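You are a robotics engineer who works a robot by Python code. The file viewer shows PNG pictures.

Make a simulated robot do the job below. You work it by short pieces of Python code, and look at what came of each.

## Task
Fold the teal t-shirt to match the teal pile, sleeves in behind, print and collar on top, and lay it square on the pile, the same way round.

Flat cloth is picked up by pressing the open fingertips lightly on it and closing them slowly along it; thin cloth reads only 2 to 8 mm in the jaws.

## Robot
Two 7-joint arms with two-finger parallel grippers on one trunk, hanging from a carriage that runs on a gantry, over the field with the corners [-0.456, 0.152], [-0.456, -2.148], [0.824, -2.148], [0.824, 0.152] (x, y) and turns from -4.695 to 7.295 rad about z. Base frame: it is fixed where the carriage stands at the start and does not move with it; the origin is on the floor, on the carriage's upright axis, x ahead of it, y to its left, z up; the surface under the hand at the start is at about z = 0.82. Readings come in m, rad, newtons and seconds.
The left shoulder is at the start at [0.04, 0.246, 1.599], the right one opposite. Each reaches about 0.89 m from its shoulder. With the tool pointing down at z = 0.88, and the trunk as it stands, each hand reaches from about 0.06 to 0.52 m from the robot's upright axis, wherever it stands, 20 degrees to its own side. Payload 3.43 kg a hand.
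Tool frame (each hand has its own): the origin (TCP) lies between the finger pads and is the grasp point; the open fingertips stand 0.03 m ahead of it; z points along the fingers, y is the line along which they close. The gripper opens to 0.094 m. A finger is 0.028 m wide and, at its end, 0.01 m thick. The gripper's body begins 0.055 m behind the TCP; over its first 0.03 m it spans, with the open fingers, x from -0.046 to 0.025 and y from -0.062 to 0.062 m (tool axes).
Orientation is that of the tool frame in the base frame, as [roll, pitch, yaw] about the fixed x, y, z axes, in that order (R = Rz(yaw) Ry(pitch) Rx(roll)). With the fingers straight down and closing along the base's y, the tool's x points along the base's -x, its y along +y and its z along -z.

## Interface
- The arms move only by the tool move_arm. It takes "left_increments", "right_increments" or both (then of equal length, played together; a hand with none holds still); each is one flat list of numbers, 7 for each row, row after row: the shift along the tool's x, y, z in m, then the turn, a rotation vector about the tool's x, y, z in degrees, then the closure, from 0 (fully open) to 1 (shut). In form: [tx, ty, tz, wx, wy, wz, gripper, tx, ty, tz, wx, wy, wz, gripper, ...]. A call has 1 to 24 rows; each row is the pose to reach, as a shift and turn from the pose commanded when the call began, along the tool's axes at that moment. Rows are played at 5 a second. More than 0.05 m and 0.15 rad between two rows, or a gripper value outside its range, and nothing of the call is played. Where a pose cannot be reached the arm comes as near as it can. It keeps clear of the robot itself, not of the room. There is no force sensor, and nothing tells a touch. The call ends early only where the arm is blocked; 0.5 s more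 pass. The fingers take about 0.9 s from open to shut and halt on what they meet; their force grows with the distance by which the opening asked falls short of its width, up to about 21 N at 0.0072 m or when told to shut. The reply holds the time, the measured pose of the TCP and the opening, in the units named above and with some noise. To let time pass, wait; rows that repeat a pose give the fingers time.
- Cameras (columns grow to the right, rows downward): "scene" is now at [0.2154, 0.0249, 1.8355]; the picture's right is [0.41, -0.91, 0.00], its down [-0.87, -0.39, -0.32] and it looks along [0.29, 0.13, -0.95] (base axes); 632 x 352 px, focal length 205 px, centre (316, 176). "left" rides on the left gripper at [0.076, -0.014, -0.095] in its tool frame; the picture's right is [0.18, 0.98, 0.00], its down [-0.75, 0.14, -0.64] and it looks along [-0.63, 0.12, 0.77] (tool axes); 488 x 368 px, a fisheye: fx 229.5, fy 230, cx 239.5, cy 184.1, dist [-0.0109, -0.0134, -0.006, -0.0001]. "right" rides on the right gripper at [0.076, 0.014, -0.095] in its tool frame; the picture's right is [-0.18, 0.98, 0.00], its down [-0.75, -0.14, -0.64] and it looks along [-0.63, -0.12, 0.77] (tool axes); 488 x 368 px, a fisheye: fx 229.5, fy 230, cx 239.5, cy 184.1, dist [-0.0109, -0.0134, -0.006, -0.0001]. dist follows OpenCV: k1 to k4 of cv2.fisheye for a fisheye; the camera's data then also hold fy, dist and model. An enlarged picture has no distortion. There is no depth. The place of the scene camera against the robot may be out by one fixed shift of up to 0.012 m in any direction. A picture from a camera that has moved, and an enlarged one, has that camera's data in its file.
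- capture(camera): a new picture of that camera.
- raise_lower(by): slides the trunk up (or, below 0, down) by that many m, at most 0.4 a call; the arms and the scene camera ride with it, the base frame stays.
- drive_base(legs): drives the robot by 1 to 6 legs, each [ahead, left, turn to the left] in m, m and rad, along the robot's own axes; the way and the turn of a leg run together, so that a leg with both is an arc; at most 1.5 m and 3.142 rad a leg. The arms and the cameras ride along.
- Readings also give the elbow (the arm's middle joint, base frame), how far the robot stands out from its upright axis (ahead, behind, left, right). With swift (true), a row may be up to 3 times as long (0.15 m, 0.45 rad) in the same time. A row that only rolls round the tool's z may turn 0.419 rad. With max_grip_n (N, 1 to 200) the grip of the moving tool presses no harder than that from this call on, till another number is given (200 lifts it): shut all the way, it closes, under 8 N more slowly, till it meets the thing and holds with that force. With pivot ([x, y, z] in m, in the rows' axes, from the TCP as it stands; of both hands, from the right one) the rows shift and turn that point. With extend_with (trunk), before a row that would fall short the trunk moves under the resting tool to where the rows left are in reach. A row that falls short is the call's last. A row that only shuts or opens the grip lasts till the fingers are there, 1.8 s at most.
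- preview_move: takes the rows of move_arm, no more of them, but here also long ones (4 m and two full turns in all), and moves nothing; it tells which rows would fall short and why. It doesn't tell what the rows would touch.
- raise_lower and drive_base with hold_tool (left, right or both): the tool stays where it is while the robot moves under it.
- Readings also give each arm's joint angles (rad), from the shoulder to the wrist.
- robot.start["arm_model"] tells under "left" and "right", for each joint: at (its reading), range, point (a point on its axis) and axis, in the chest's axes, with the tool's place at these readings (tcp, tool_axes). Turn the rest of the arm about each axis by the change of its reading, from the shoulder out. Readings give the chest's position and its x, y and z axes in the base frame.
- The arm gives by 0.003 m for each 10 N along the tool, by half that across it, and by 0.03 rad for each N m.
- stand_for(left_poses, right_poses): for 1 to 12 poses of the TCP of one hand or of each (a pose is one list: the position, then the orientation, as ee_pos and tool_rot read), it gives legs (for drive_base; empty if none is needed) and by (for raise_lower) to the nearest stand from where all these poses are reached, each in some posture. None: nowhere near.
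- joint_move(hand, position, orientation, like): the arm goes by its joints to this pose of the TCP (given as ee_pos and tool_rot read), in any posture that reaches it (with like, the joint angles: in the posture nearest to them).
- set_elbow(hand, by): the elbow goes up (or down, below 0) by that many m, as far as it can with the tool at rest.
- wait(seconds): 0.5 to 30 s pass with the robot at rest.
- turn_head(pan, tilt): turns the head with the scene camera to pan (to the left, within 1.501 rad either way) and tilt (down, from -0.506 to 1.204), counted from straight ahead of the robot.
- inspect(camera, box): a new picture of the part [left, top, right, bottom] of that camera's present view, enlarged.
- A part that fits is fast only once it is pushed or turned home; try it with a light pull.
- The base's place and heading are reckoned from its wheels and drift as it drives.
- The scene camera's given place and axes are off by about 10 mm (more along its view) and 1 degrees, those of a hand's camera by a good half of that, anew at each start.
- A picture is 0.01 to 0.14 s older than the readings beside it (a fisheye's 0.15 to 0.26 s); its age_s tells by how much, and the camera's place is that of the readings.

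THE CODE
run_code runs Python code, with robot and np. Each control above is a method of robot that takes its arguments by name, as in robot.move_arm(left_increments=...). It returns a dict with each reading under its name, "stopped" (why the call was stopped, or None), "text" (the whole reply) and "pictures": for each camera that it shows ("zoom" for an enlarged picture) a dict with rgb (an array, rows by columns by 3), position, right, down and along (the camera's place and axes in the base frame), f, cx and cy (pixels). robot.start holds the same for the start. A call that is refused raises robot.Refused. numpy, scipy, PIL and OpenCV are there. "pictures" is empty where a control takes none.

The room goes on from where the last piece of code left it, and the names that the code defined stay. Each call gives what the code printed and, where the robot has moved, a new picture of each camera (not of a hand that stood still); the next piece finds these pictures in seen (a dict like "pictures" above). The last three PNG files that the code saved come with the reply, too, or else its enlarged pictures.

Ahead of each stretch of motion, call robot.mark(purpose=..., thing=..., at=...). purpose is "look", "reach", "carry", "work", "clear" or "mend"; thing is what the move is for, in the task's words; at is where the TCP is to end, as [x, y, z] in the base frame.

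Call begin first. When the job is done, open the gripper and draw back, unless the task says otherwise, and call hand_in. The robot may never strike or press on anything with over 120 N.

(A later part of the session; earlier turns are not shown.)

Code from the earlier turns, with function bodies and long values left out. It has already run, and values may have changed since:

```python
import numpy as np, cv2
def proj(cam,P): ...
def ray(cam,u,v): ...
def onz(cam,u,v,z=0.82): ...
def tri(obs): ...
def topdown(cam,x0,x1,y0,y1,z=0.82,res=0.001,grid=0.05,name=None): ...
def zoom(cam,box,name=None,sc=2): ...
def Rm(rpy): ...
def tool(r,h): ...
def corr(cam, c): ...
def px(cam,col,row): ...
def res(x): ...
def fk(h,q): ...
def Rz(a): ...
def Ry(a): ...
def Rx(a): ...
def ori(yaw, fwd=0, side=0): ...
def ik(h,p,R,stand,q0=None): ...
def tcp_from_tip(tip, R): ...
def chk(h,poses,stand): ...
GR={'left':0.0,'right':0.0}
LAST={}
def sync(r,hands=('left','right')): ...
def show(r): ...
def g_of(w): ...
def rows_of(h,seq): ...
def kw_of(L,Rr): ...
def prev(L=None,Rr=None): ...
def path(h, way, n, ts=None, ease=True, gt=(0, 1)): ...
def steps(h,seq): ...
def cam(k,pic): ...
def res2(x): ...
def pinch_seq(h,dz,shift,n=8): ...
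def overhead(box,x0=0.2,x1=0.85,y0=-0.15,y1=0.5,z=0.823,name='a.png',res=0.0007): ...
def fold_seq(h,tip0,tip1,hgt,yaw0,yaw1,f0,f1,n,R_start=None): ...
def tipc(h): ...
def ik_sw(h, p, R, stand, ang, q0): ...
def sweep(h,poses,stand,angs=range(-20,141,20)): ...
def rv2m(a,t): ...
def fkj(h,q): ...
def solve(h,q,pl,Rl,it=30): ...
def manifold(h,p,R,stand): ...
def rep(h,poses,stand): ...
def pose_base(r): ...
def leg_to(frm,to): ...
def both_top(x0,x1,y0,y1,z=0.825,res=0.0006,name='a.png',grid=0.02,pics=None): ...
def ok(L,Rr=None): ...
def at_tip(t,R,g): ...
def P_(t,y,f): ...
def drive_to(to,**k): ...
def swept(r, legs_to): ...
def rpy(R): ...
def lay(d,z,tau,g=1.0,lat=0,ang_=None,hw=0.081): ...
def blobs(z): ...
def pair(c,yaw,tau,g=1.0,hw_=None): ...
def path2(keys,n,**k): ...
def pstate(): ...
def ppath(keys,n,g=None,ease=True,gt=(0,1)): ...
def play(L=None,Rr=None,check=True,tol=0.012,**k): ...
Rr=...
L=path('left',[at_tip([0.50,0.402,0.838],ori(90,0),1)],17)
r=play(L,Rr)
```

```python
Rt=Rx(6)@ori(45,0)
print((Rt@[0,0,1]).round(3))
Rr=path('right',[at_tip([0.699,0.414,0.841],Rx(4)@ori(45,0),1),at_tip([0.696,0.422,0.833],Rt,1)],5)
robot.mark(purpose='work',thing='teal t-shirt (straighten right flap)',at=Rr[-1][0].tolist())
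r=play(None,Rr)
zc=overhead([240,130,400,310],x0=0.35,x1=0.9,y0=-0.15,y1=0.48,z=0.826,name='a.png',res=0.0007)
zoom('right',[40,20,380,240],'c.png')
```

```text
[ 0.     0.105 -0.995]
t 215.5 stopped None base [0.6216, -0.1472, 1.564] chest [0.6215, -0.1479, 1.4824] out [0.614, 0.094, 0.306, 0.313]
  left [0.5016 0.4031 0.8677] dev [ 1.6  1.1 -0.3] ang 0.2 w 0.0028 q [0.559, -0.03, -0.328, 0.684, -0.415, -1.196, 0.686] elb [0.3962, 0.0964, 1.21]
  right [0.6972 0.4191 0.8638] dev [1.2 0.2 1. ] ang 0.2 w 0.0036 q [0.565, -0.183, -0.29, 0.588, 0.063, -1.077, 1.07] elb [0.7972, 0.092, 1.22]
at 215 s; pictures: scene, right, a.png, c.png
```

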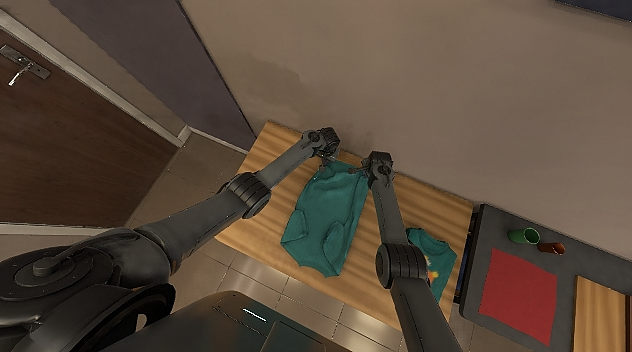

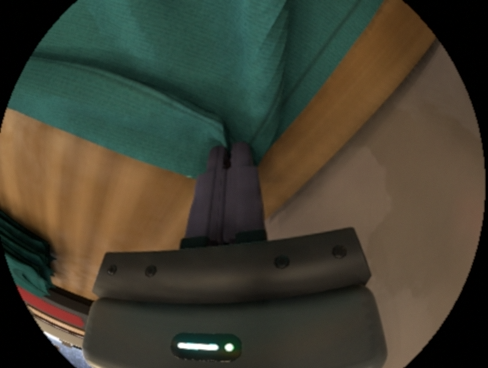

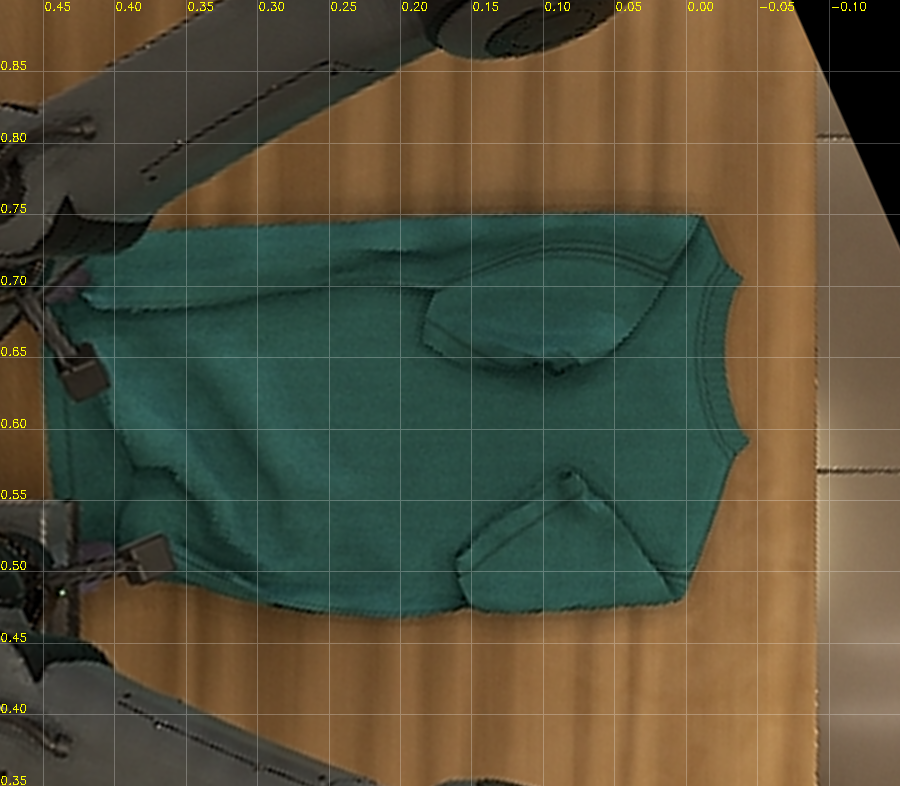

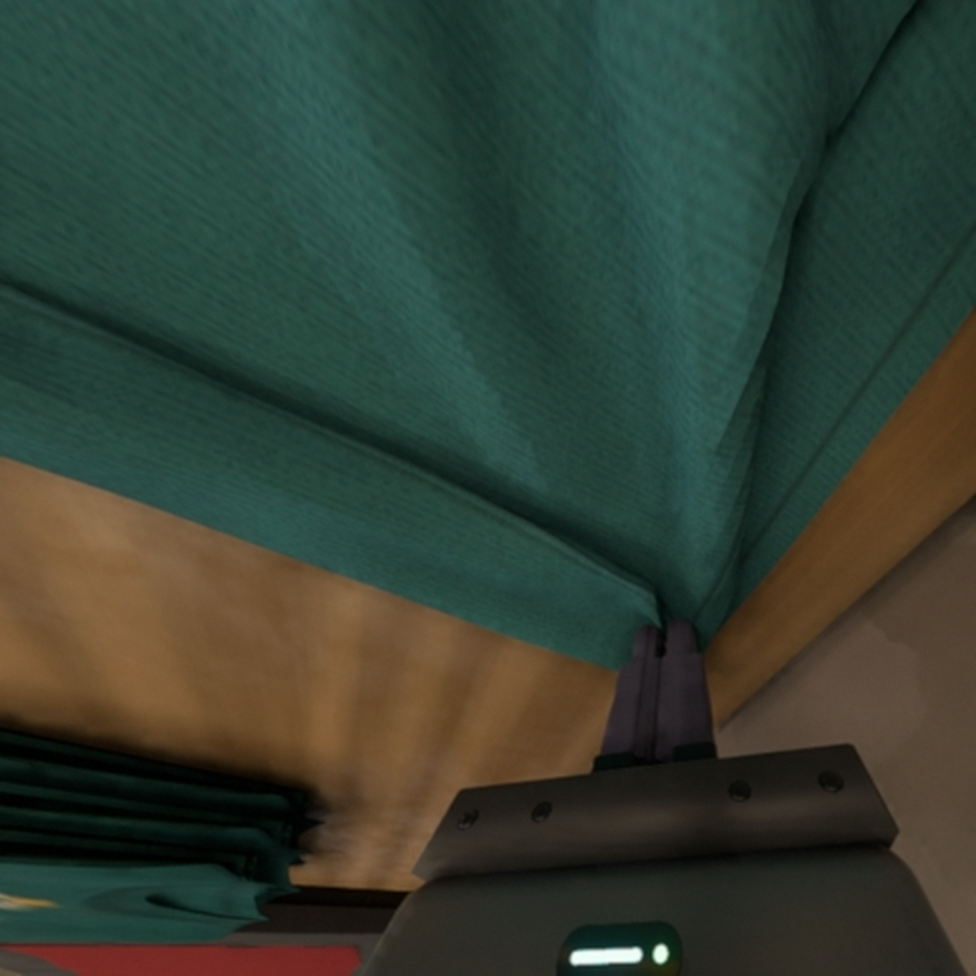

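```python
Rr=path('right',[at_tip([0.696,0.420,0.828],Rt,1)],1,ease=False)
for w in (0.008,0.016,0.024,0.03,0.032,0.032):
    Rr.append(at_tip([0.696,0.420,0.828],Rt,g_of(w)))
robot.mark(purpose='clear',thing='teal t-shirt (let go of right hem corner)',at=Rr[-1][0].tolist())
r=play(None,Rr)
zoom('right',[100,20,380,240],'c.png')
g=GR['right']
Rr=path('right',[at_tip([0.694,0.41,0.866],Rx(4)@ori(47,0),g),at_tip([0.63,0.24,0.89],ori(70,0),g),at_tip([0.537,0.08,0.86],ori(90,0),g)],13)
print(steps('right',Rr)); prev(None,Rr)
rep('right',[(Rr[i][0],Rr[i][1]) for i in (6,12)],(0.6218,-0.148,89.75,1.482))
```

```text
t 219.1 stopped None base [0.6216, -0.1472, 1.564] chest [0.6215, -0.1477, 1.4824] out [0.612, 0.094, 0.306, 0.313]
  left [0.5017 0.4036 0.8679] dev [ 1.7  1.6 -0.1] ang 0.2 w 0.0028 q [0.559, -0.03, -0.328, 0.684, -0.415, -1.196, 0.686] elb [0.3962, 0.0964, 1.21]
  right [0.6963 0.4176 0.8583] dev [0.3 0.7 0.5] ang 0.2 w 0.0316 q [0.572, -0.188, -0.29, 0.557, 0.065, -1.054, 1.07] elb [0.7946, 0.0963, 1.2227]
(np.float64(0.04740021516493473), 0.08842947581058257)
every row is in reach
right [0.63 0.24 0.92] best margin 0.36 q [ 0.21 -0.04 -0.51  1.33 -1.06 -1.5   1.9 ] elbow [ 0.84 -0.01  1.16] y range -0.06..0.16 q3 -0.5..-1.6
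right [0.54 0.08 0.89] best margin 0.42 q [ 0.01  0.02 -1.03  1.5  -0.24 -1.48  1.27] elbow [ 0.85 -0.09  1.14] y range -0.16..0.13 q3 -0.8..-1.8
at 219 s; pictures: scene, right, c.png
```

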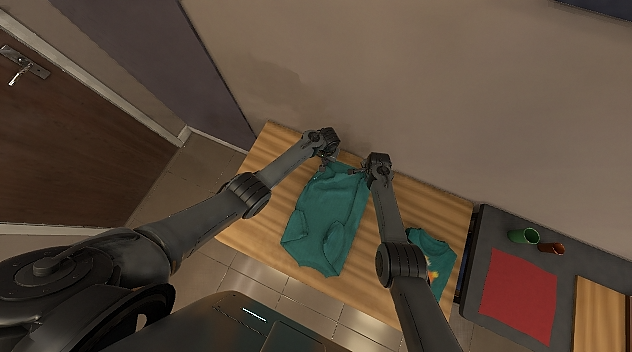

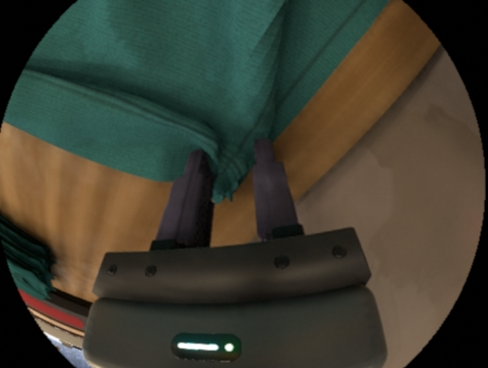

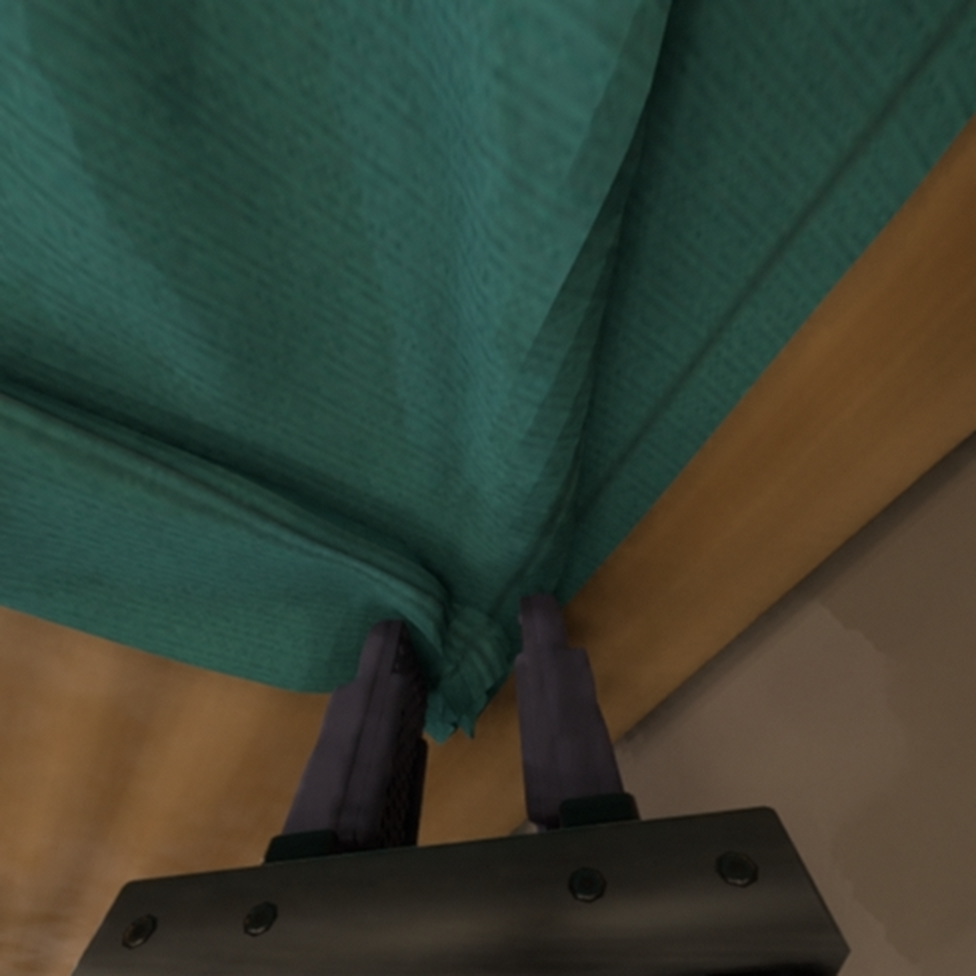

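```python
robot.mark(purpose='reach',thing='teal t-shirt (left sleeve)',at=[0.535,0.08,0.856])
r=play(None,Rr)
zc=overhead([240,130,400,310],x0=0.35,x1=0.9,y0=-0.15,y1=0.48,z=0.826,name='a.png',res=0.0007)
pc=robot.capture(camera='right')['pictures']['right']
topdown(cam('right',pc),0.42,0.8,-0.1,0.26,z=0.828,res=0.0005,name='b.png',grid=0.02)
zoom('scene',[320,150,390,200],'c.png')
```

```text
t 222.2 stopped None base [0.6216, -0.1472, 1.564] chest [0.6215, -0.1478, 1.4828] out [0.605, 0.094, 0.306, 0.316]
  left [0.5017 0.4035 0.8679] dev [ 1.7  1.5 -0.1] ang 0.2 w 0.0028 q [0.559, -0.031, -0.328, 0.681, -0.414, -1.194, 0.686] elb [0.3978, 0.0971, 1.2109]
  right [0.5375 0.0818 0.8873] dev [ 0.5  1.8 -2.7] ang 0.3 w 0.0313 q [-0.003, 0.017, -1.051, 1.491, -0.037, -1.478, 1.084] elb [0.8449, -0.1003, 1.1427]
at 222 s; pictures: scene, right, a.png, b.png, c.png
```

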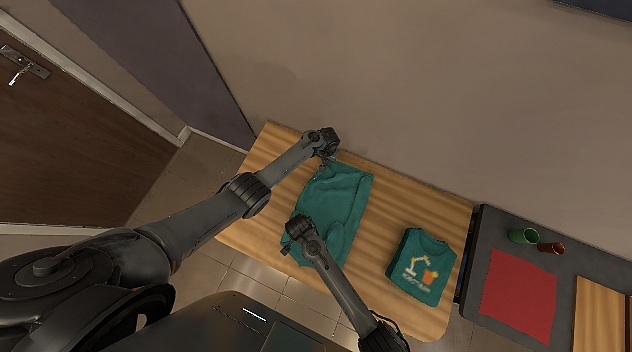

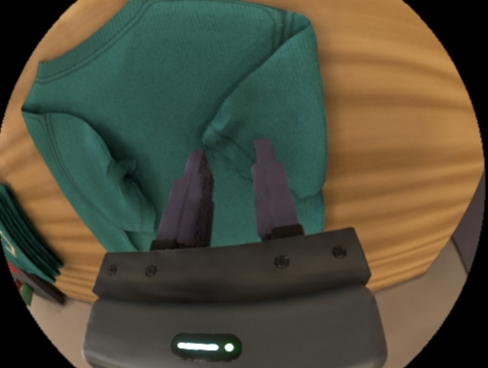

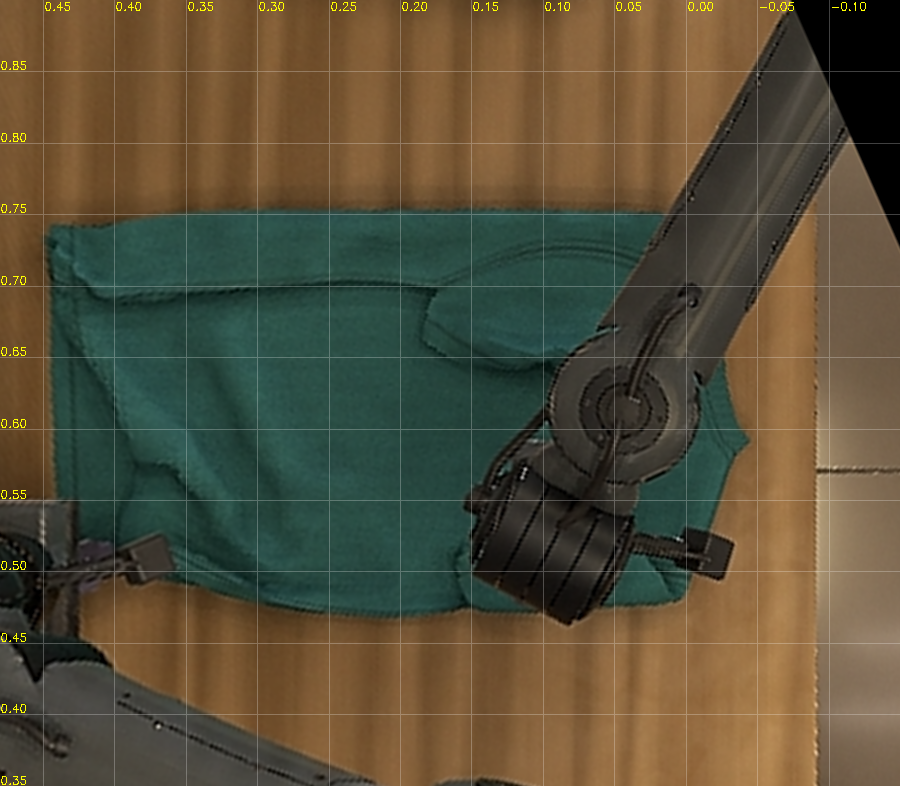

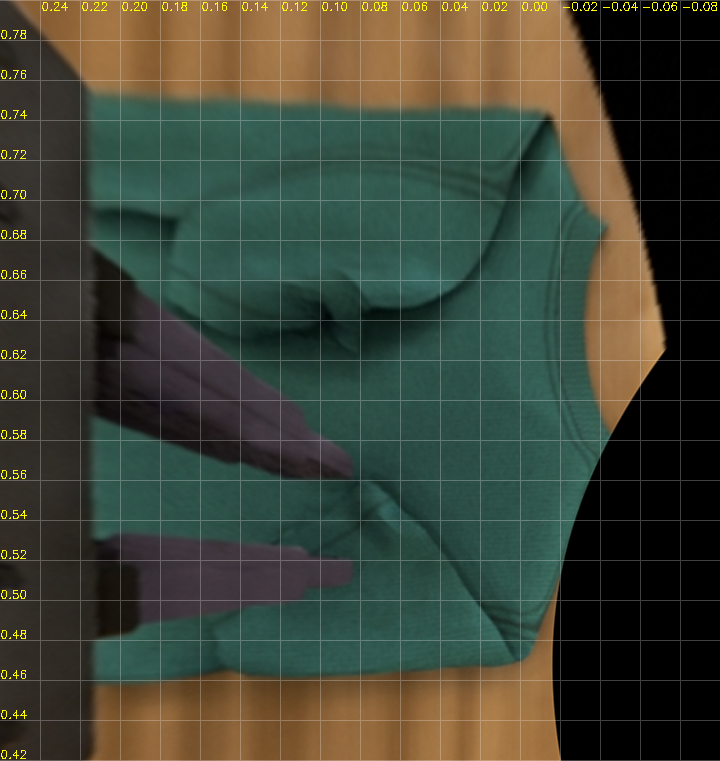

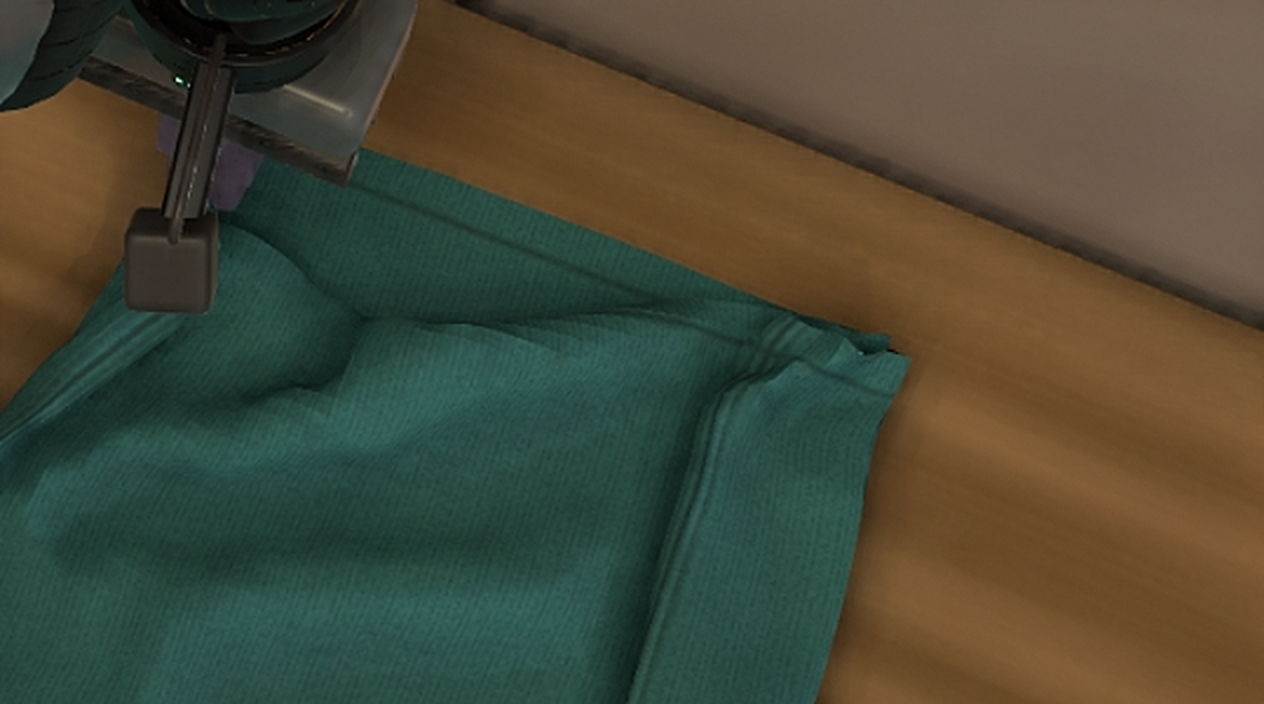

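```python
Rr=path('right',[at_tip([0.535,0.076,0.8263],ori(90,0),GR['right'])],5)
r=play(None,Rr)
z=r['right_ee_pos'][2]-0.03; print('tip z',z)
dz=float(np.clip(0.8255-z,-0.002,0.002))
Rr=pinch_seq('right',dz,[0,0,0],n=7)
r=play(None,Rr)
print('tip z',r['right_ee_pos'][2]-0.03)
zoom('right',[120,60,340,240],'a.png')
```

```text
t 223.7 stopped None base [0.6216, -0.1472, 1.564] chest [0.6215, -0.1478, 1.4829] out [0.605, 0.094, 0.306, 0.315]
  left [0.5017 0.4033 0.8678] dev [ 1.7  1.3 -0.2] ang 0.2 w 0.0028 q [0.559, -0.031, -0.328, 0.681, -0.414, -1.194, 0.686] elb [0.3978, 0.0971, 1.2109]
  right [0.5358 0.0767 0.8559] dev [ 0.8  0.7 -0.4] ang 0.2 w 0.0313 q [0.007, -0.002, -1.066, 1.375, -0.024, -1.384, 1.086] elb [0.8404, -0.0927, 1.1428]
tip z 0.8259
t 226.2 stopped None base [0.6216, -0.1472, 1.564] chest [0.6215, -0.1477, 1.4828] out [0.605, 0.094, 0.306, 0.315]
  left [0.5016 0.4036 0.8679] dev [ 1.6  1.6 -0.1] ang 0.2 w 0.0028 q [0.559, -0.031, -0.328, 0.681, -0.414, -1.194, 0.686] elb [0.3978, 0.0971, 1.2109]
  right [0.5353 0.0764 0.8556] dev [ 0.3  0.4 -0.3] ang 0.2 w 0.0025 q [0.005, 0.002, -1.068, 1.379, -0.023, -1.375, 1.087] elb [0.8401, -0.0937, 1.1437]
tip z 0.8256
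at 226 s; pictures: scene, right, a.png
```

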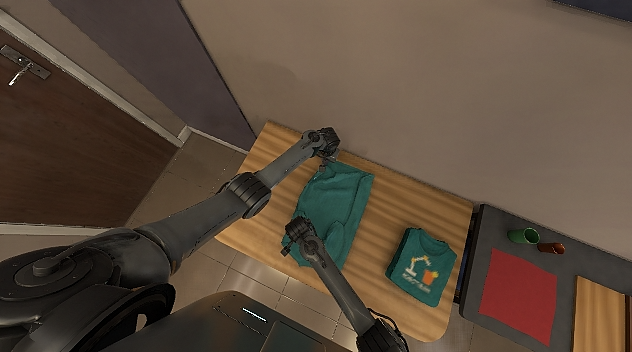

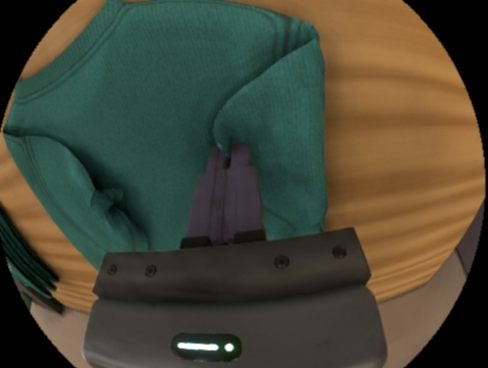

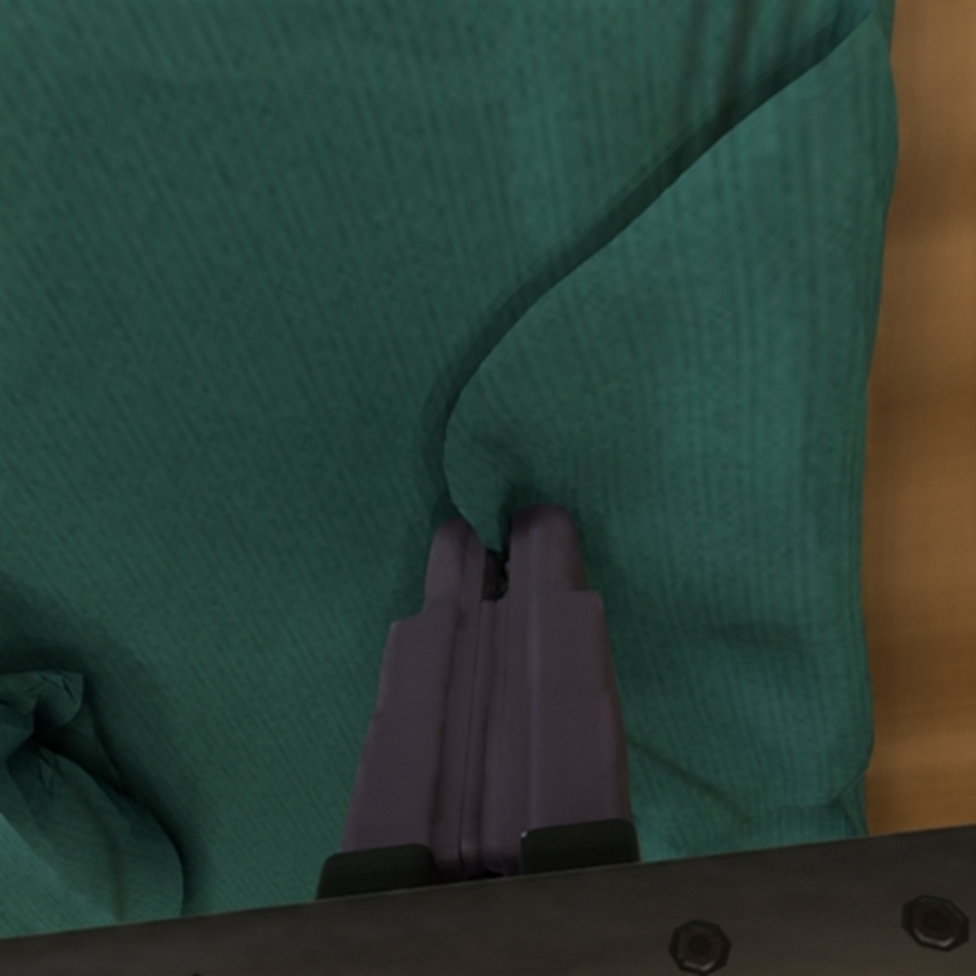

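```python
R0=ori(90,0)
Rr=path('right',[at_tip([0.56,0.077,0.852],R0,1),at_tip([0.615,0.078,0.862],R0,1),at_tip([0.668,0.078,0.846],R0,1)],13)
L=path('left',[at_tip([0.515,0.403,0.86],R0,1),at_tip([0.552,0.406,0.866],R0,1),at_tip([0.585,0.408,0.845],R0,1)],13)
robot.mark(purpose='work',thing='teal t-shirt (fold left side and sleeve in)',at=Rr[-1][0].tolist())
r=play(L,Rr)
zc=overhead([240,130,400,310],x0=0.35,x1=0.9,y0=-0.15,y1=0.48,z=0.826,name='a.png',res=0.0007)
both_top(0.48,0.8,-0.08,0.48,z=0.828,res=0.0006,name='b.png')
```

```text
t 229.3 stopped None base [0.6216, -0.1472, 1.564] chest [0.6215, -0.1479, 1.4829] out [0.611, 0.094, 0.314, 0.384]
  left [0.5861 0.4091 0.8765] dev [1.1 1.1 1.5] ang 0.3 w 0.0028 q [0.7, -0.197, -0.403, 0.414, -0.265, -1.114, 0.674] elb [0.4564, 0.1265, 1.2508]
  right [0.668  0.078  0.8746] dev [-0.   0.  -1.4] ang 0.1 w 0.0025 q [-0.202, 0.251, -0.777, 1.737, -0.213, -1.41, 1.014] elb [0.9296, -0.1553, 1.1501]
at 230 s; pictures: scene, right, left, a.png, b.png
```

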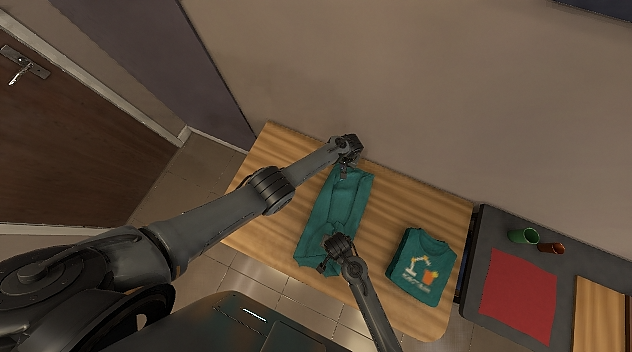

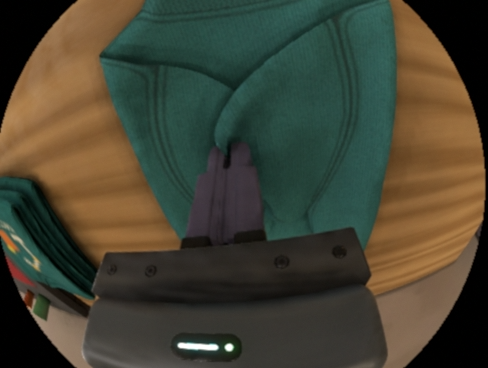

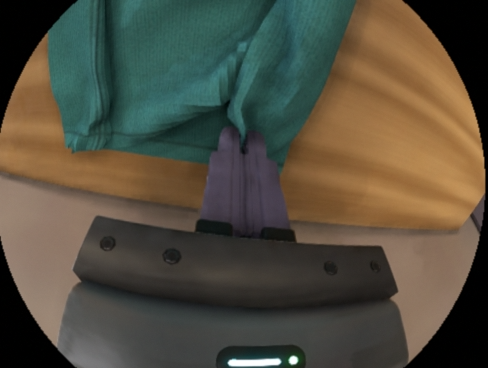

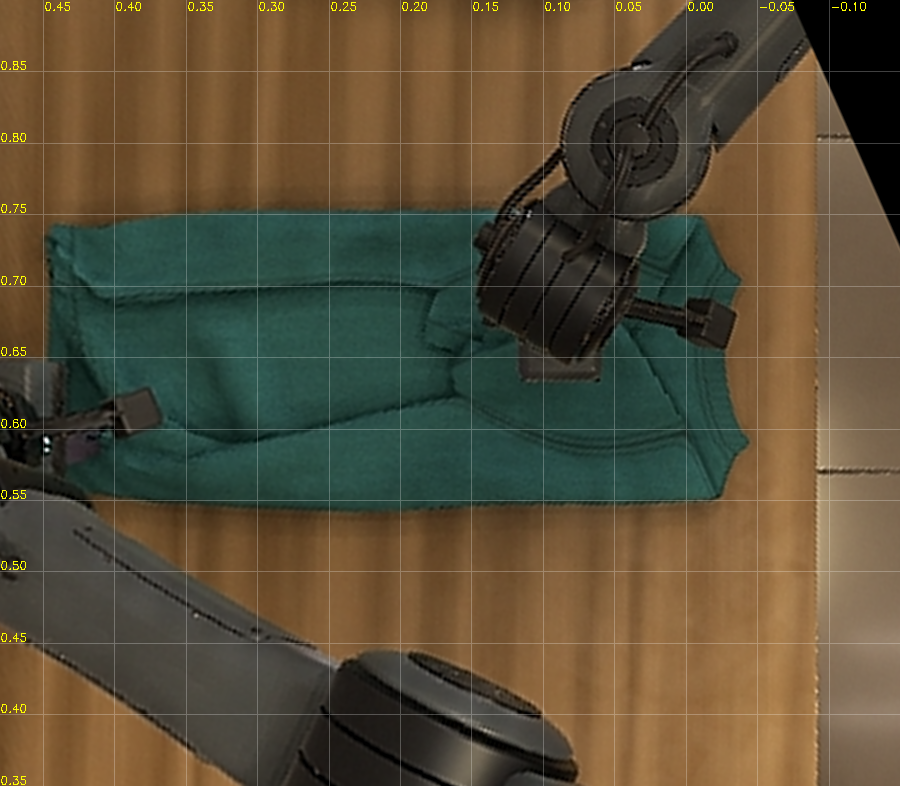

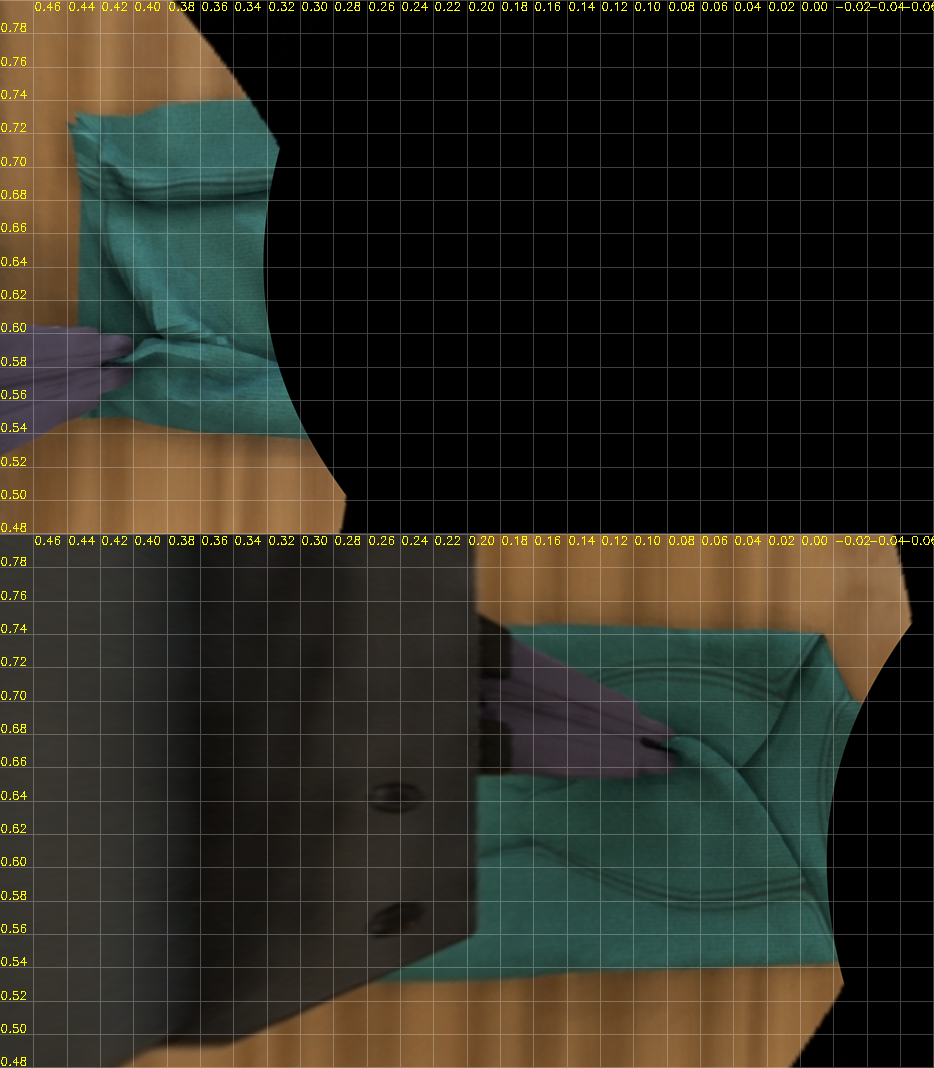

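```python
Rr=path('right',[at_tip([0.678,0.075,0.843],R0,1),at_tip([0.685,0.072,0.835],R0,1)],4)
Lt=Rx(5)@R0
L=path('left',[at_tip([0.588,0.412,0.84],Rx(3)@R0,1),at_tip([0.59,0.414,0.832],Lt,1)],4)
robot.mark(purpose='work',thing='teal t-shirt (lay left flap down)',at=Rr[-1][0].tolist())
r=play(L,Rr)
zc=overhead([240,130,400,310],x0=0.45,x1=0.85,y0=-0.12,y1=0.48,z=0.826,name='a.png',res=0.0006)
both_top(0.48,0.8,-0.08,0.48,z=0.828,res=0.0006,name='b.png')
```

```text
t 230.8 stopped None base [0.6216, -0.1472, 1.564] chest [0.6214, -0.1478, 1.4829] out [0.603, 0.094, 0.314, 0.395]
  left [0.5897 0.4111 0.8621] dev [-0.3 -0.3  0.2] ang 0.2 w 0.0028 q [0.67, -0.195, -0.475, 0.422, -0.208, -1.018, 0.679] elb [0.4557, 0.1193, 1.2429]
  right [0.6842 0.0735 0.8641] dev [-0.8  1.5 -0.9] ang 0.2 w 0.0025 q [-0.227, 0.281, -0.756, 1.731, -0.215, -1.367, 1.002] elb [0.9417, -0.1605, 1.1546]
at 231 s; pictures: scene, right, left, a.png, b.png
```

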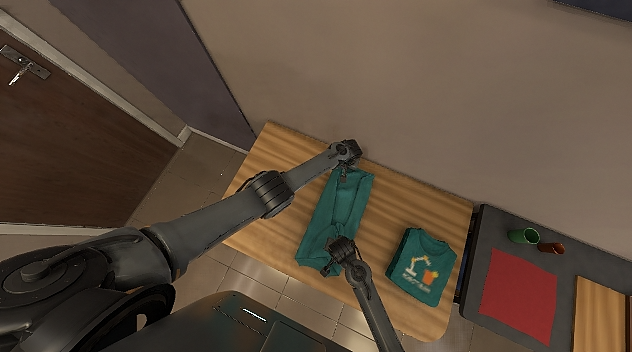

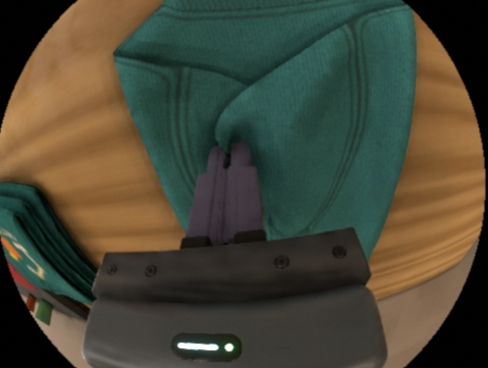

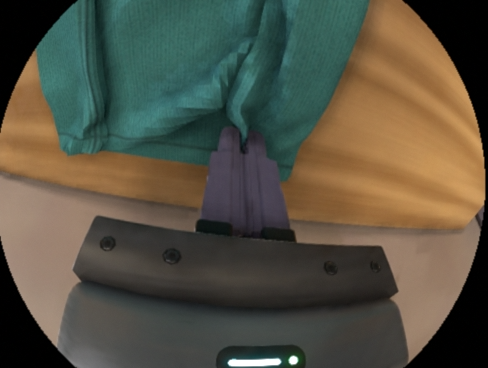

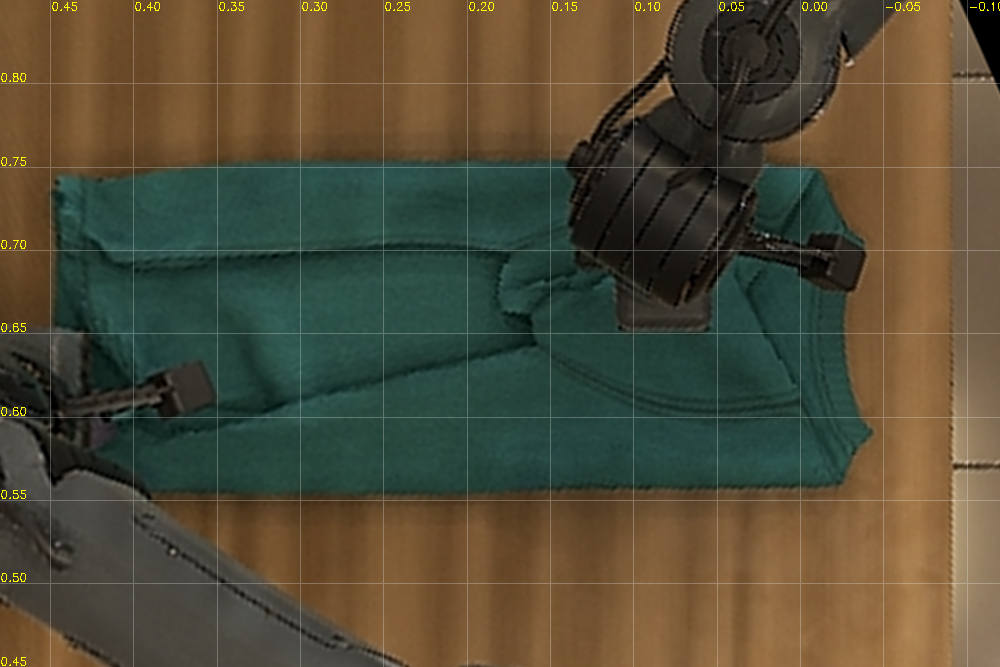

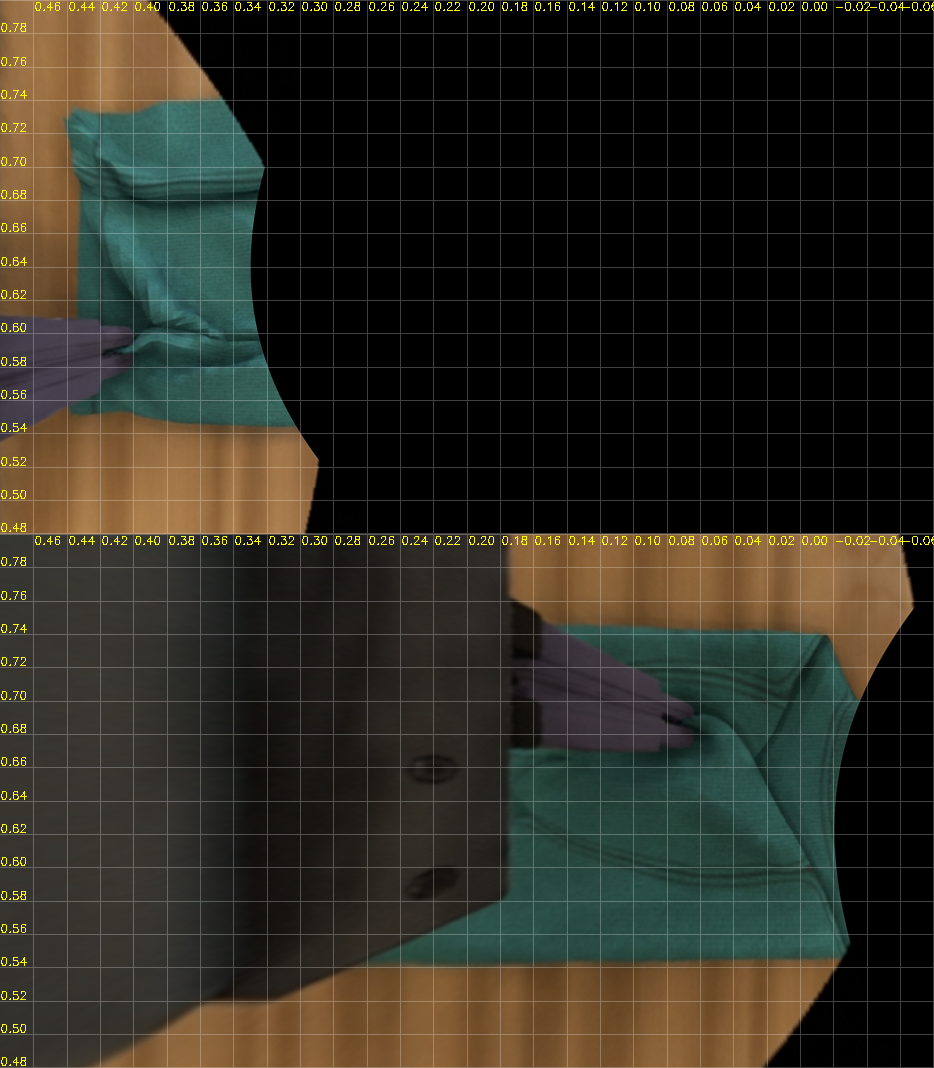

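```python
L=[];Rr=[]
for i,(w,dx) in enumerate([(0.0,0.0),(0.010,0.004),(0.02,0.009),(0.03,0.014),(0.04,0.019),(0.04,0.021),(0.04,0.022)]):
    g=1.0 if w==0 else g_of(w)
    L.append(at_tip([0.59+dx,0.414,0.830],Lt,g)); Rr.append(at_tip([0.685+dx*0.8,0.072,0.8325],R0,g))
robot.mark(purpose='clear',thing='teal t-shirt (let go of left flap)',at=Rr[-1][0].tolist())
r=play(L,Rr)
zoom('left',[120,40,380,240],'b.png'); zoom('right',[120,60,340,240],'c.png')
for st in [(0.62,-0.148,89.75,1.482),(0.63,-0.22,89.75,1.482)]:
    print(st)
    rep('right',[at_tip([0.645,y,0.822],R0,0)[:2] for y in (0.03,-0.03,-0.08)],st)
st=(0.63,-0.22,89.75,1.482)
for j,h in enumerate(('left','right')):
    rep(h,[pair([0.645,y,z],0,t,1,0.073)[j][:2] for y,z,t in ((0.315,0.82,-6),(0.1,1.0,0),(-0.135,0.84,0),(-0.135,0.84,20),(-0.135,0.84,40))],st)
```

```text
t 232.4 stopped None base [0.6216, -0.1472, 1.564] chest [0.6215, -0.1478, 1.4829] out [0.601, 0.094, 0.318, 0.404]
  left [0.6102 0.4116 0.8606] dev [-1.8  0.2  0.7] ang 0.1 w 0.0397 q [0.771, -0.297, -0.403, 0.182, -0.066, -0.913, 0.55] elb [0.4864, 0.1368, 1.2724]
  right [0.7025 0.0733 0.8626] dev [-0.1  1.3  0.1] ang 0.2 w 0.0396 q [-0.253, 0.302, -0.716, 1.749, -0.23, -1.351, 0.986] elb [0.9511, -0.1712, 1.156]
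{'left hand out of reach, approached as far as the arm can': 'row 7 (row 7: the arm is stretched; short by 0.003 m and 0.0 rad)'}
(0.62, -0.148, 89.75, 1.482)
right [0.64 0.03 0.85] best margin 0.72 q [ 0.03  0.34 -1.1   1.65 -0.69 -1.29  1.79] elbow [ 0.95 -0.09  1.15] y range -0.25..0.13 q3 -2.1..-0.4
right [ 0.64 -0.03  0.85] best margin 0.74 q [ 0.11  0.4  -1.36  1.7  -0.68 -1.27  2.03] elbow [ 0.97 -0.07  1.16] y range -0.29..0.10 q3 -2.0..-0.5
right [ 0.64 -0.08  0.85] best margin 0.74 q [ 0.19  0.41 -1.6   1.73 -0.64 -1.26  2.21] elbow [ 0.97 -0.05  1.16] y range -0.33..0.07 q3 -2.0..-0.4
(0.63, -0.22, 89.75, 1.482)
right [0.64 0.03 0.85] best margin 0.62 q [ 0.08  0.22 -0.93  1.5  -0.79 -1.29  1.7 ] elbow [ 0.93 -0.14  1.15] y range -0.25..0.09 q3 -2.2..-0.5
right [ 0.64 -0.03  0.85] best margin 0.70 q [ 0.05  0.3  -1.09  1.61 -0.73 -1.29  1.81] elbow [ 0.95 -0.15  1.15] y range -0.31..0.06 q3 -2.1..-0.5
right [ 0.64 -0.08  0.85] best margin 0.73 q [ 0.09  0.36 -1.28  1.66 -0.71 -1.28  1.98] elbow [ 0.97 -0.14  1.16] y range -0.35..0.04 q3 -2.0..-0.5
left [0.57 0.32 0.85] NONE
left [0.57 0.1  1.03] best margin 0.13 q [-0.13  0.07 -0.57  2.02 -0.04 -1.87 -0.96] elbow [ 0.38 -0.2   1.14] y range -0.22..-0.07 q3 -1.2..-0.1
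left [ 0.57 -0.14  0.87] best margin 0.68 q [ 0.2   0.5  -1.53  1.84 -0.78 -1.26  0.72] elbow [ 0.25 -0.12  1.18] y range -0.40..0.09 q3 -2.6..-0.4
left [ 0.57 -0.15  0.87] best margin 0.49 q [-0.66  0.25 -1.02  1.77  0.98 -0.66 -1.47] elbow [ 0.33 -0.37  1.21] y range -0.45..0.00 q3 -2.3..-0.3
left [ 0.57 -0.15  0.86] best margin 0.44 q [-0.7   0.22 -1.07  1.56  1.03 -0.17 -1.33] elbow [ 0.33 -0.38  1.21] y range -0.46..-0.26 q3 -1.8..-0.2
right [0.72 0.32 0.85] best margin 0.23 q [ 0.73 -0.17 -0.28  0.28 -0.2  -1.11 -1.08] elbow [0.81 0.06 1.25] y range 0.05..0.09 q3 -0.1..-0.1
right [0.72 0.1  1.03] best margin 0.14 q [-0.16  0.09 -0.51  2.06  0.   -1.87 -1.06] elbow [ 0.89 -0.21  1.14] y range -0.23..-0.08 q3 -1.1..-0.0
right [ 0.72 -0.14  0.87] best margin 0.64 q [ 0.4   0.54 -1.75  1.88 -0.83 -1.16  0.94] elbow [ 1.02 -0.07  1.2 ] y range -0.41..0.09 q3 -2.5..-0.4
right [ 0.72 -0.15  0.87] best margin 0.50 q [-0.62  0.37 -1.07  1.82  0.96 -0.71 -1.37] elbow [ 0.97 -0.36  1.21] y range -0.45..0.03 q3 -0.3..-2.6
right [ 0.72 -0.15  0.86] best margin 0.17 q [ 0.47  0.1  -2.37  1.6  -1.1  -1.83  1.9 ] elbow [ 0.89 -0.05  1.17] y range -0.08..-0.02 q3 -2.5..-2.2
at 232 s; pictures: scene, right, left, b.png, c.png
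```

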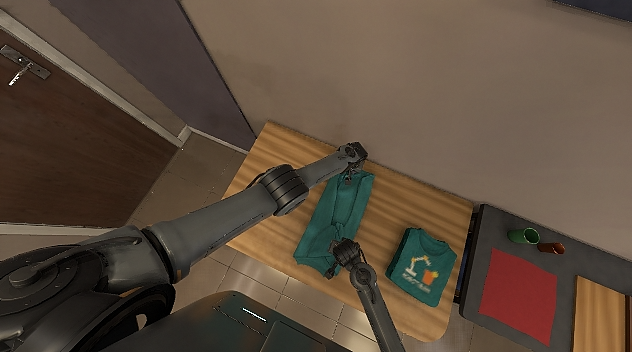

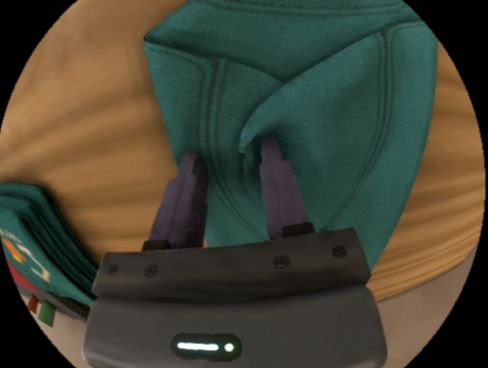

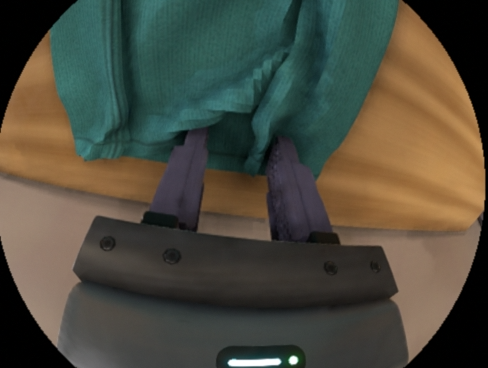

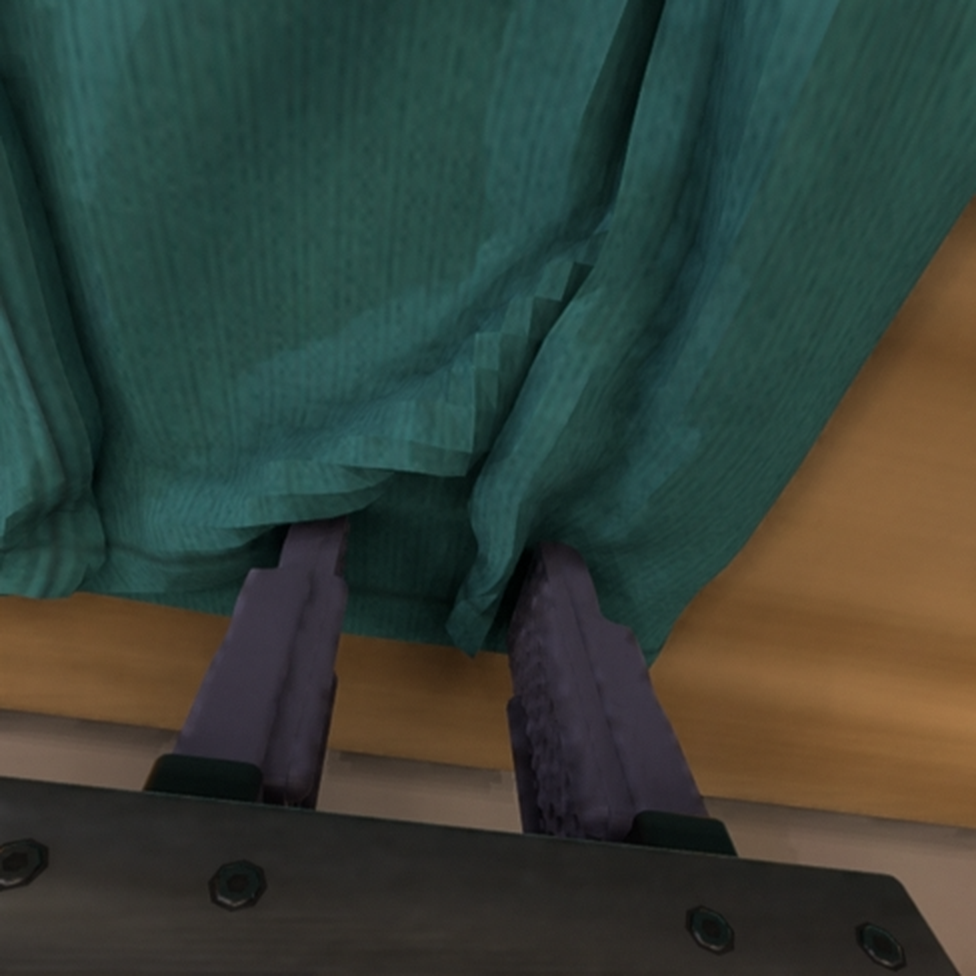

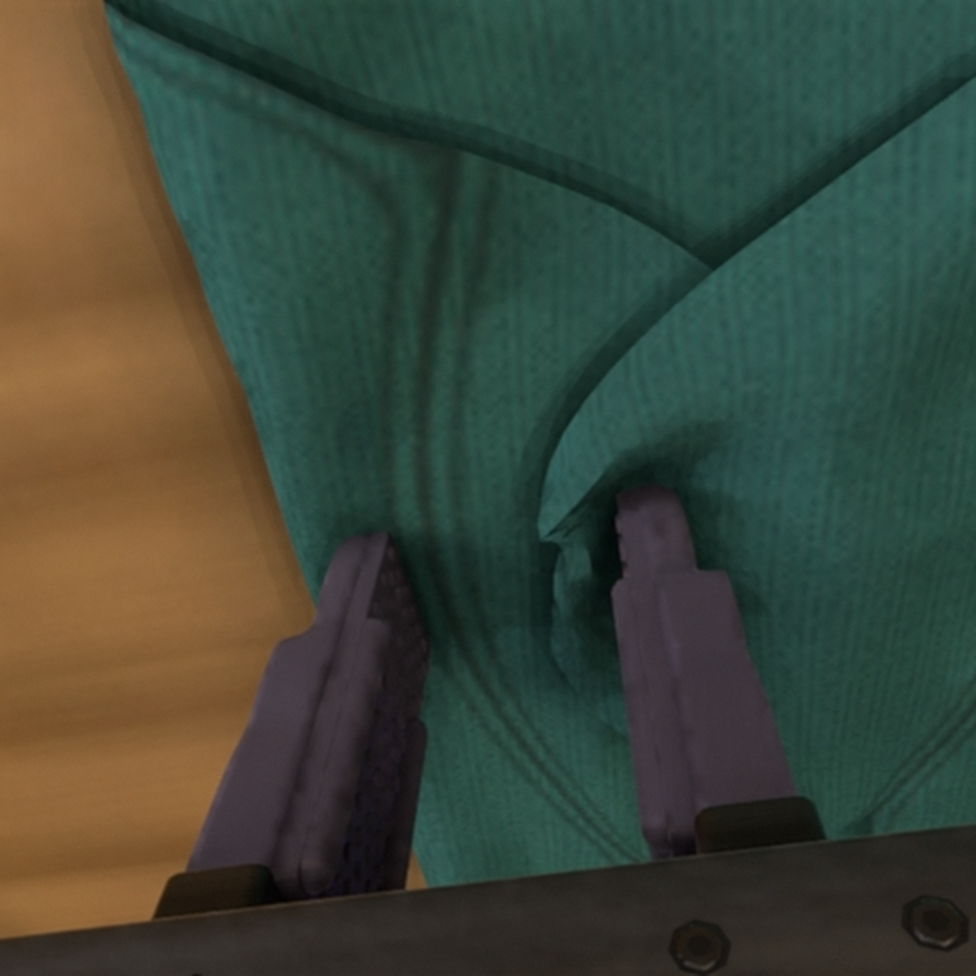

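```python
sync(LAST['r'],('left',))
L=path('left',[at_tip([0.607,0.412,0.865],Rx(4)@ori(84,0),GR['left']),at_tip([0.585,0.37,0.885],ori(45,0),GR['left']),at_tip([0.57,0.335,0.88],ori(0,0),GR['left'])],16,ts=[0.25,0.62,1])
Rr=path('right',[at_tip([0.70,0.07,0.856],R0,GR['right']),at_tip([0.665,0.045,0.865],R0,0),at_tip([0.645,0.034,0.852],R0,0)],16,gt=(0.3,0.75))
print(steps('left',L),steps('right',Rr))
robot.mark(purpose='reach',thing='teal t-shirt (shoulders, to slide it to the edge)',at=[0.645,0.034,0.853])
r=play(L,Rr)
zc=overhead([240,130,400,310],x0=0.45,x1=0.85,y0=-0.12,y1=0.48,z=0.826,name='a.png',res=0.0006)
both_top(0.48,0.8,-0.12,0.48,z=0.828,res=0.0006,name='b.png')
```

```text
(np.float64(0.013093123716762871), 0.1541549772036395) (np.float64(0.00923601229595029), 1.110223024625156e-16)
Traceback (most recent call last):
  File "code102", line 6, in <module>
    r=play(L,Rr)
  File "code67", line 6, in play
    r=robot.move_arm(**kw_of(L,Rr),**k)
Refused: row 10 steps farther than a row can; nothing moved
at 232 s; pictures: scene
```

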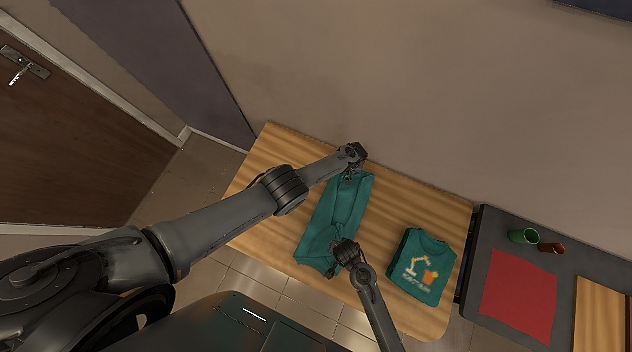

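```python
L=path('left',[at_tip([0.607,0.412,0.865],Rx(4)@ori(82,0),GR['left']),at_tip([0.59,0.385,0.885],ori(55,0),GR['left'])],9,ts=[0.4,1])
Rr=path('right',[at_tip([0.70,0.07,0.856],R0,GR['right']),at_tip([0.665,0.045,0.865],R0,0),at_tip([0.645,0.034,0.852],R0,0)],9,gt=(0.25,0.8))
print(steps('left',L),steps('right',Rr))
robot.mark(purpose='reach',thing='teal t-shirt (shoulders, to slide it to the edge)',at=[0.645,0.034,0.853])
r=play(L,Rr)
zc=overhead([240,130,400,310],x0=0.45,x1=0.85,y0=-0.12,y1=0.48,z=0.826,name='a.png',res=0.0006)
both_top(0.48,0.8,-0.12,0.48,z=0.828,res=0.0006,name='b.png')
```

```text
(np.float64(0.0105048848110783), 0.1121572372878896) (np.float64(0.015959378095537703), 1.110223024625156e-16)
t 234.8 stopped None base [0.6216, -0.1472, 1.564] chest [0.6215, -0.1477, 1.4826] out [0.583, 0.094, 0.308, 0.398]
  left [0.5906 0.385  0.9161] dev [0.6 0.  1.1] ang 0.1 w 0.0397 q [0.602, -0.087, -0.485, 0.766, -0.744, -1.267, 0.567] elb [0.4216, 0.1055, 1.2185]
  right [0.6453 0.0339 0.8806] dev [ 0.3 -0.1 -1.4] ang 0.3 w 0.0939 q [-0.178, 0.309, -0.972, 1.782, -0.122, -1.424, 1.122] elb [0.9444, -0.1543, 1.1534]
at 235 s; pictures: scene, right, left, a.png, b.png
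```

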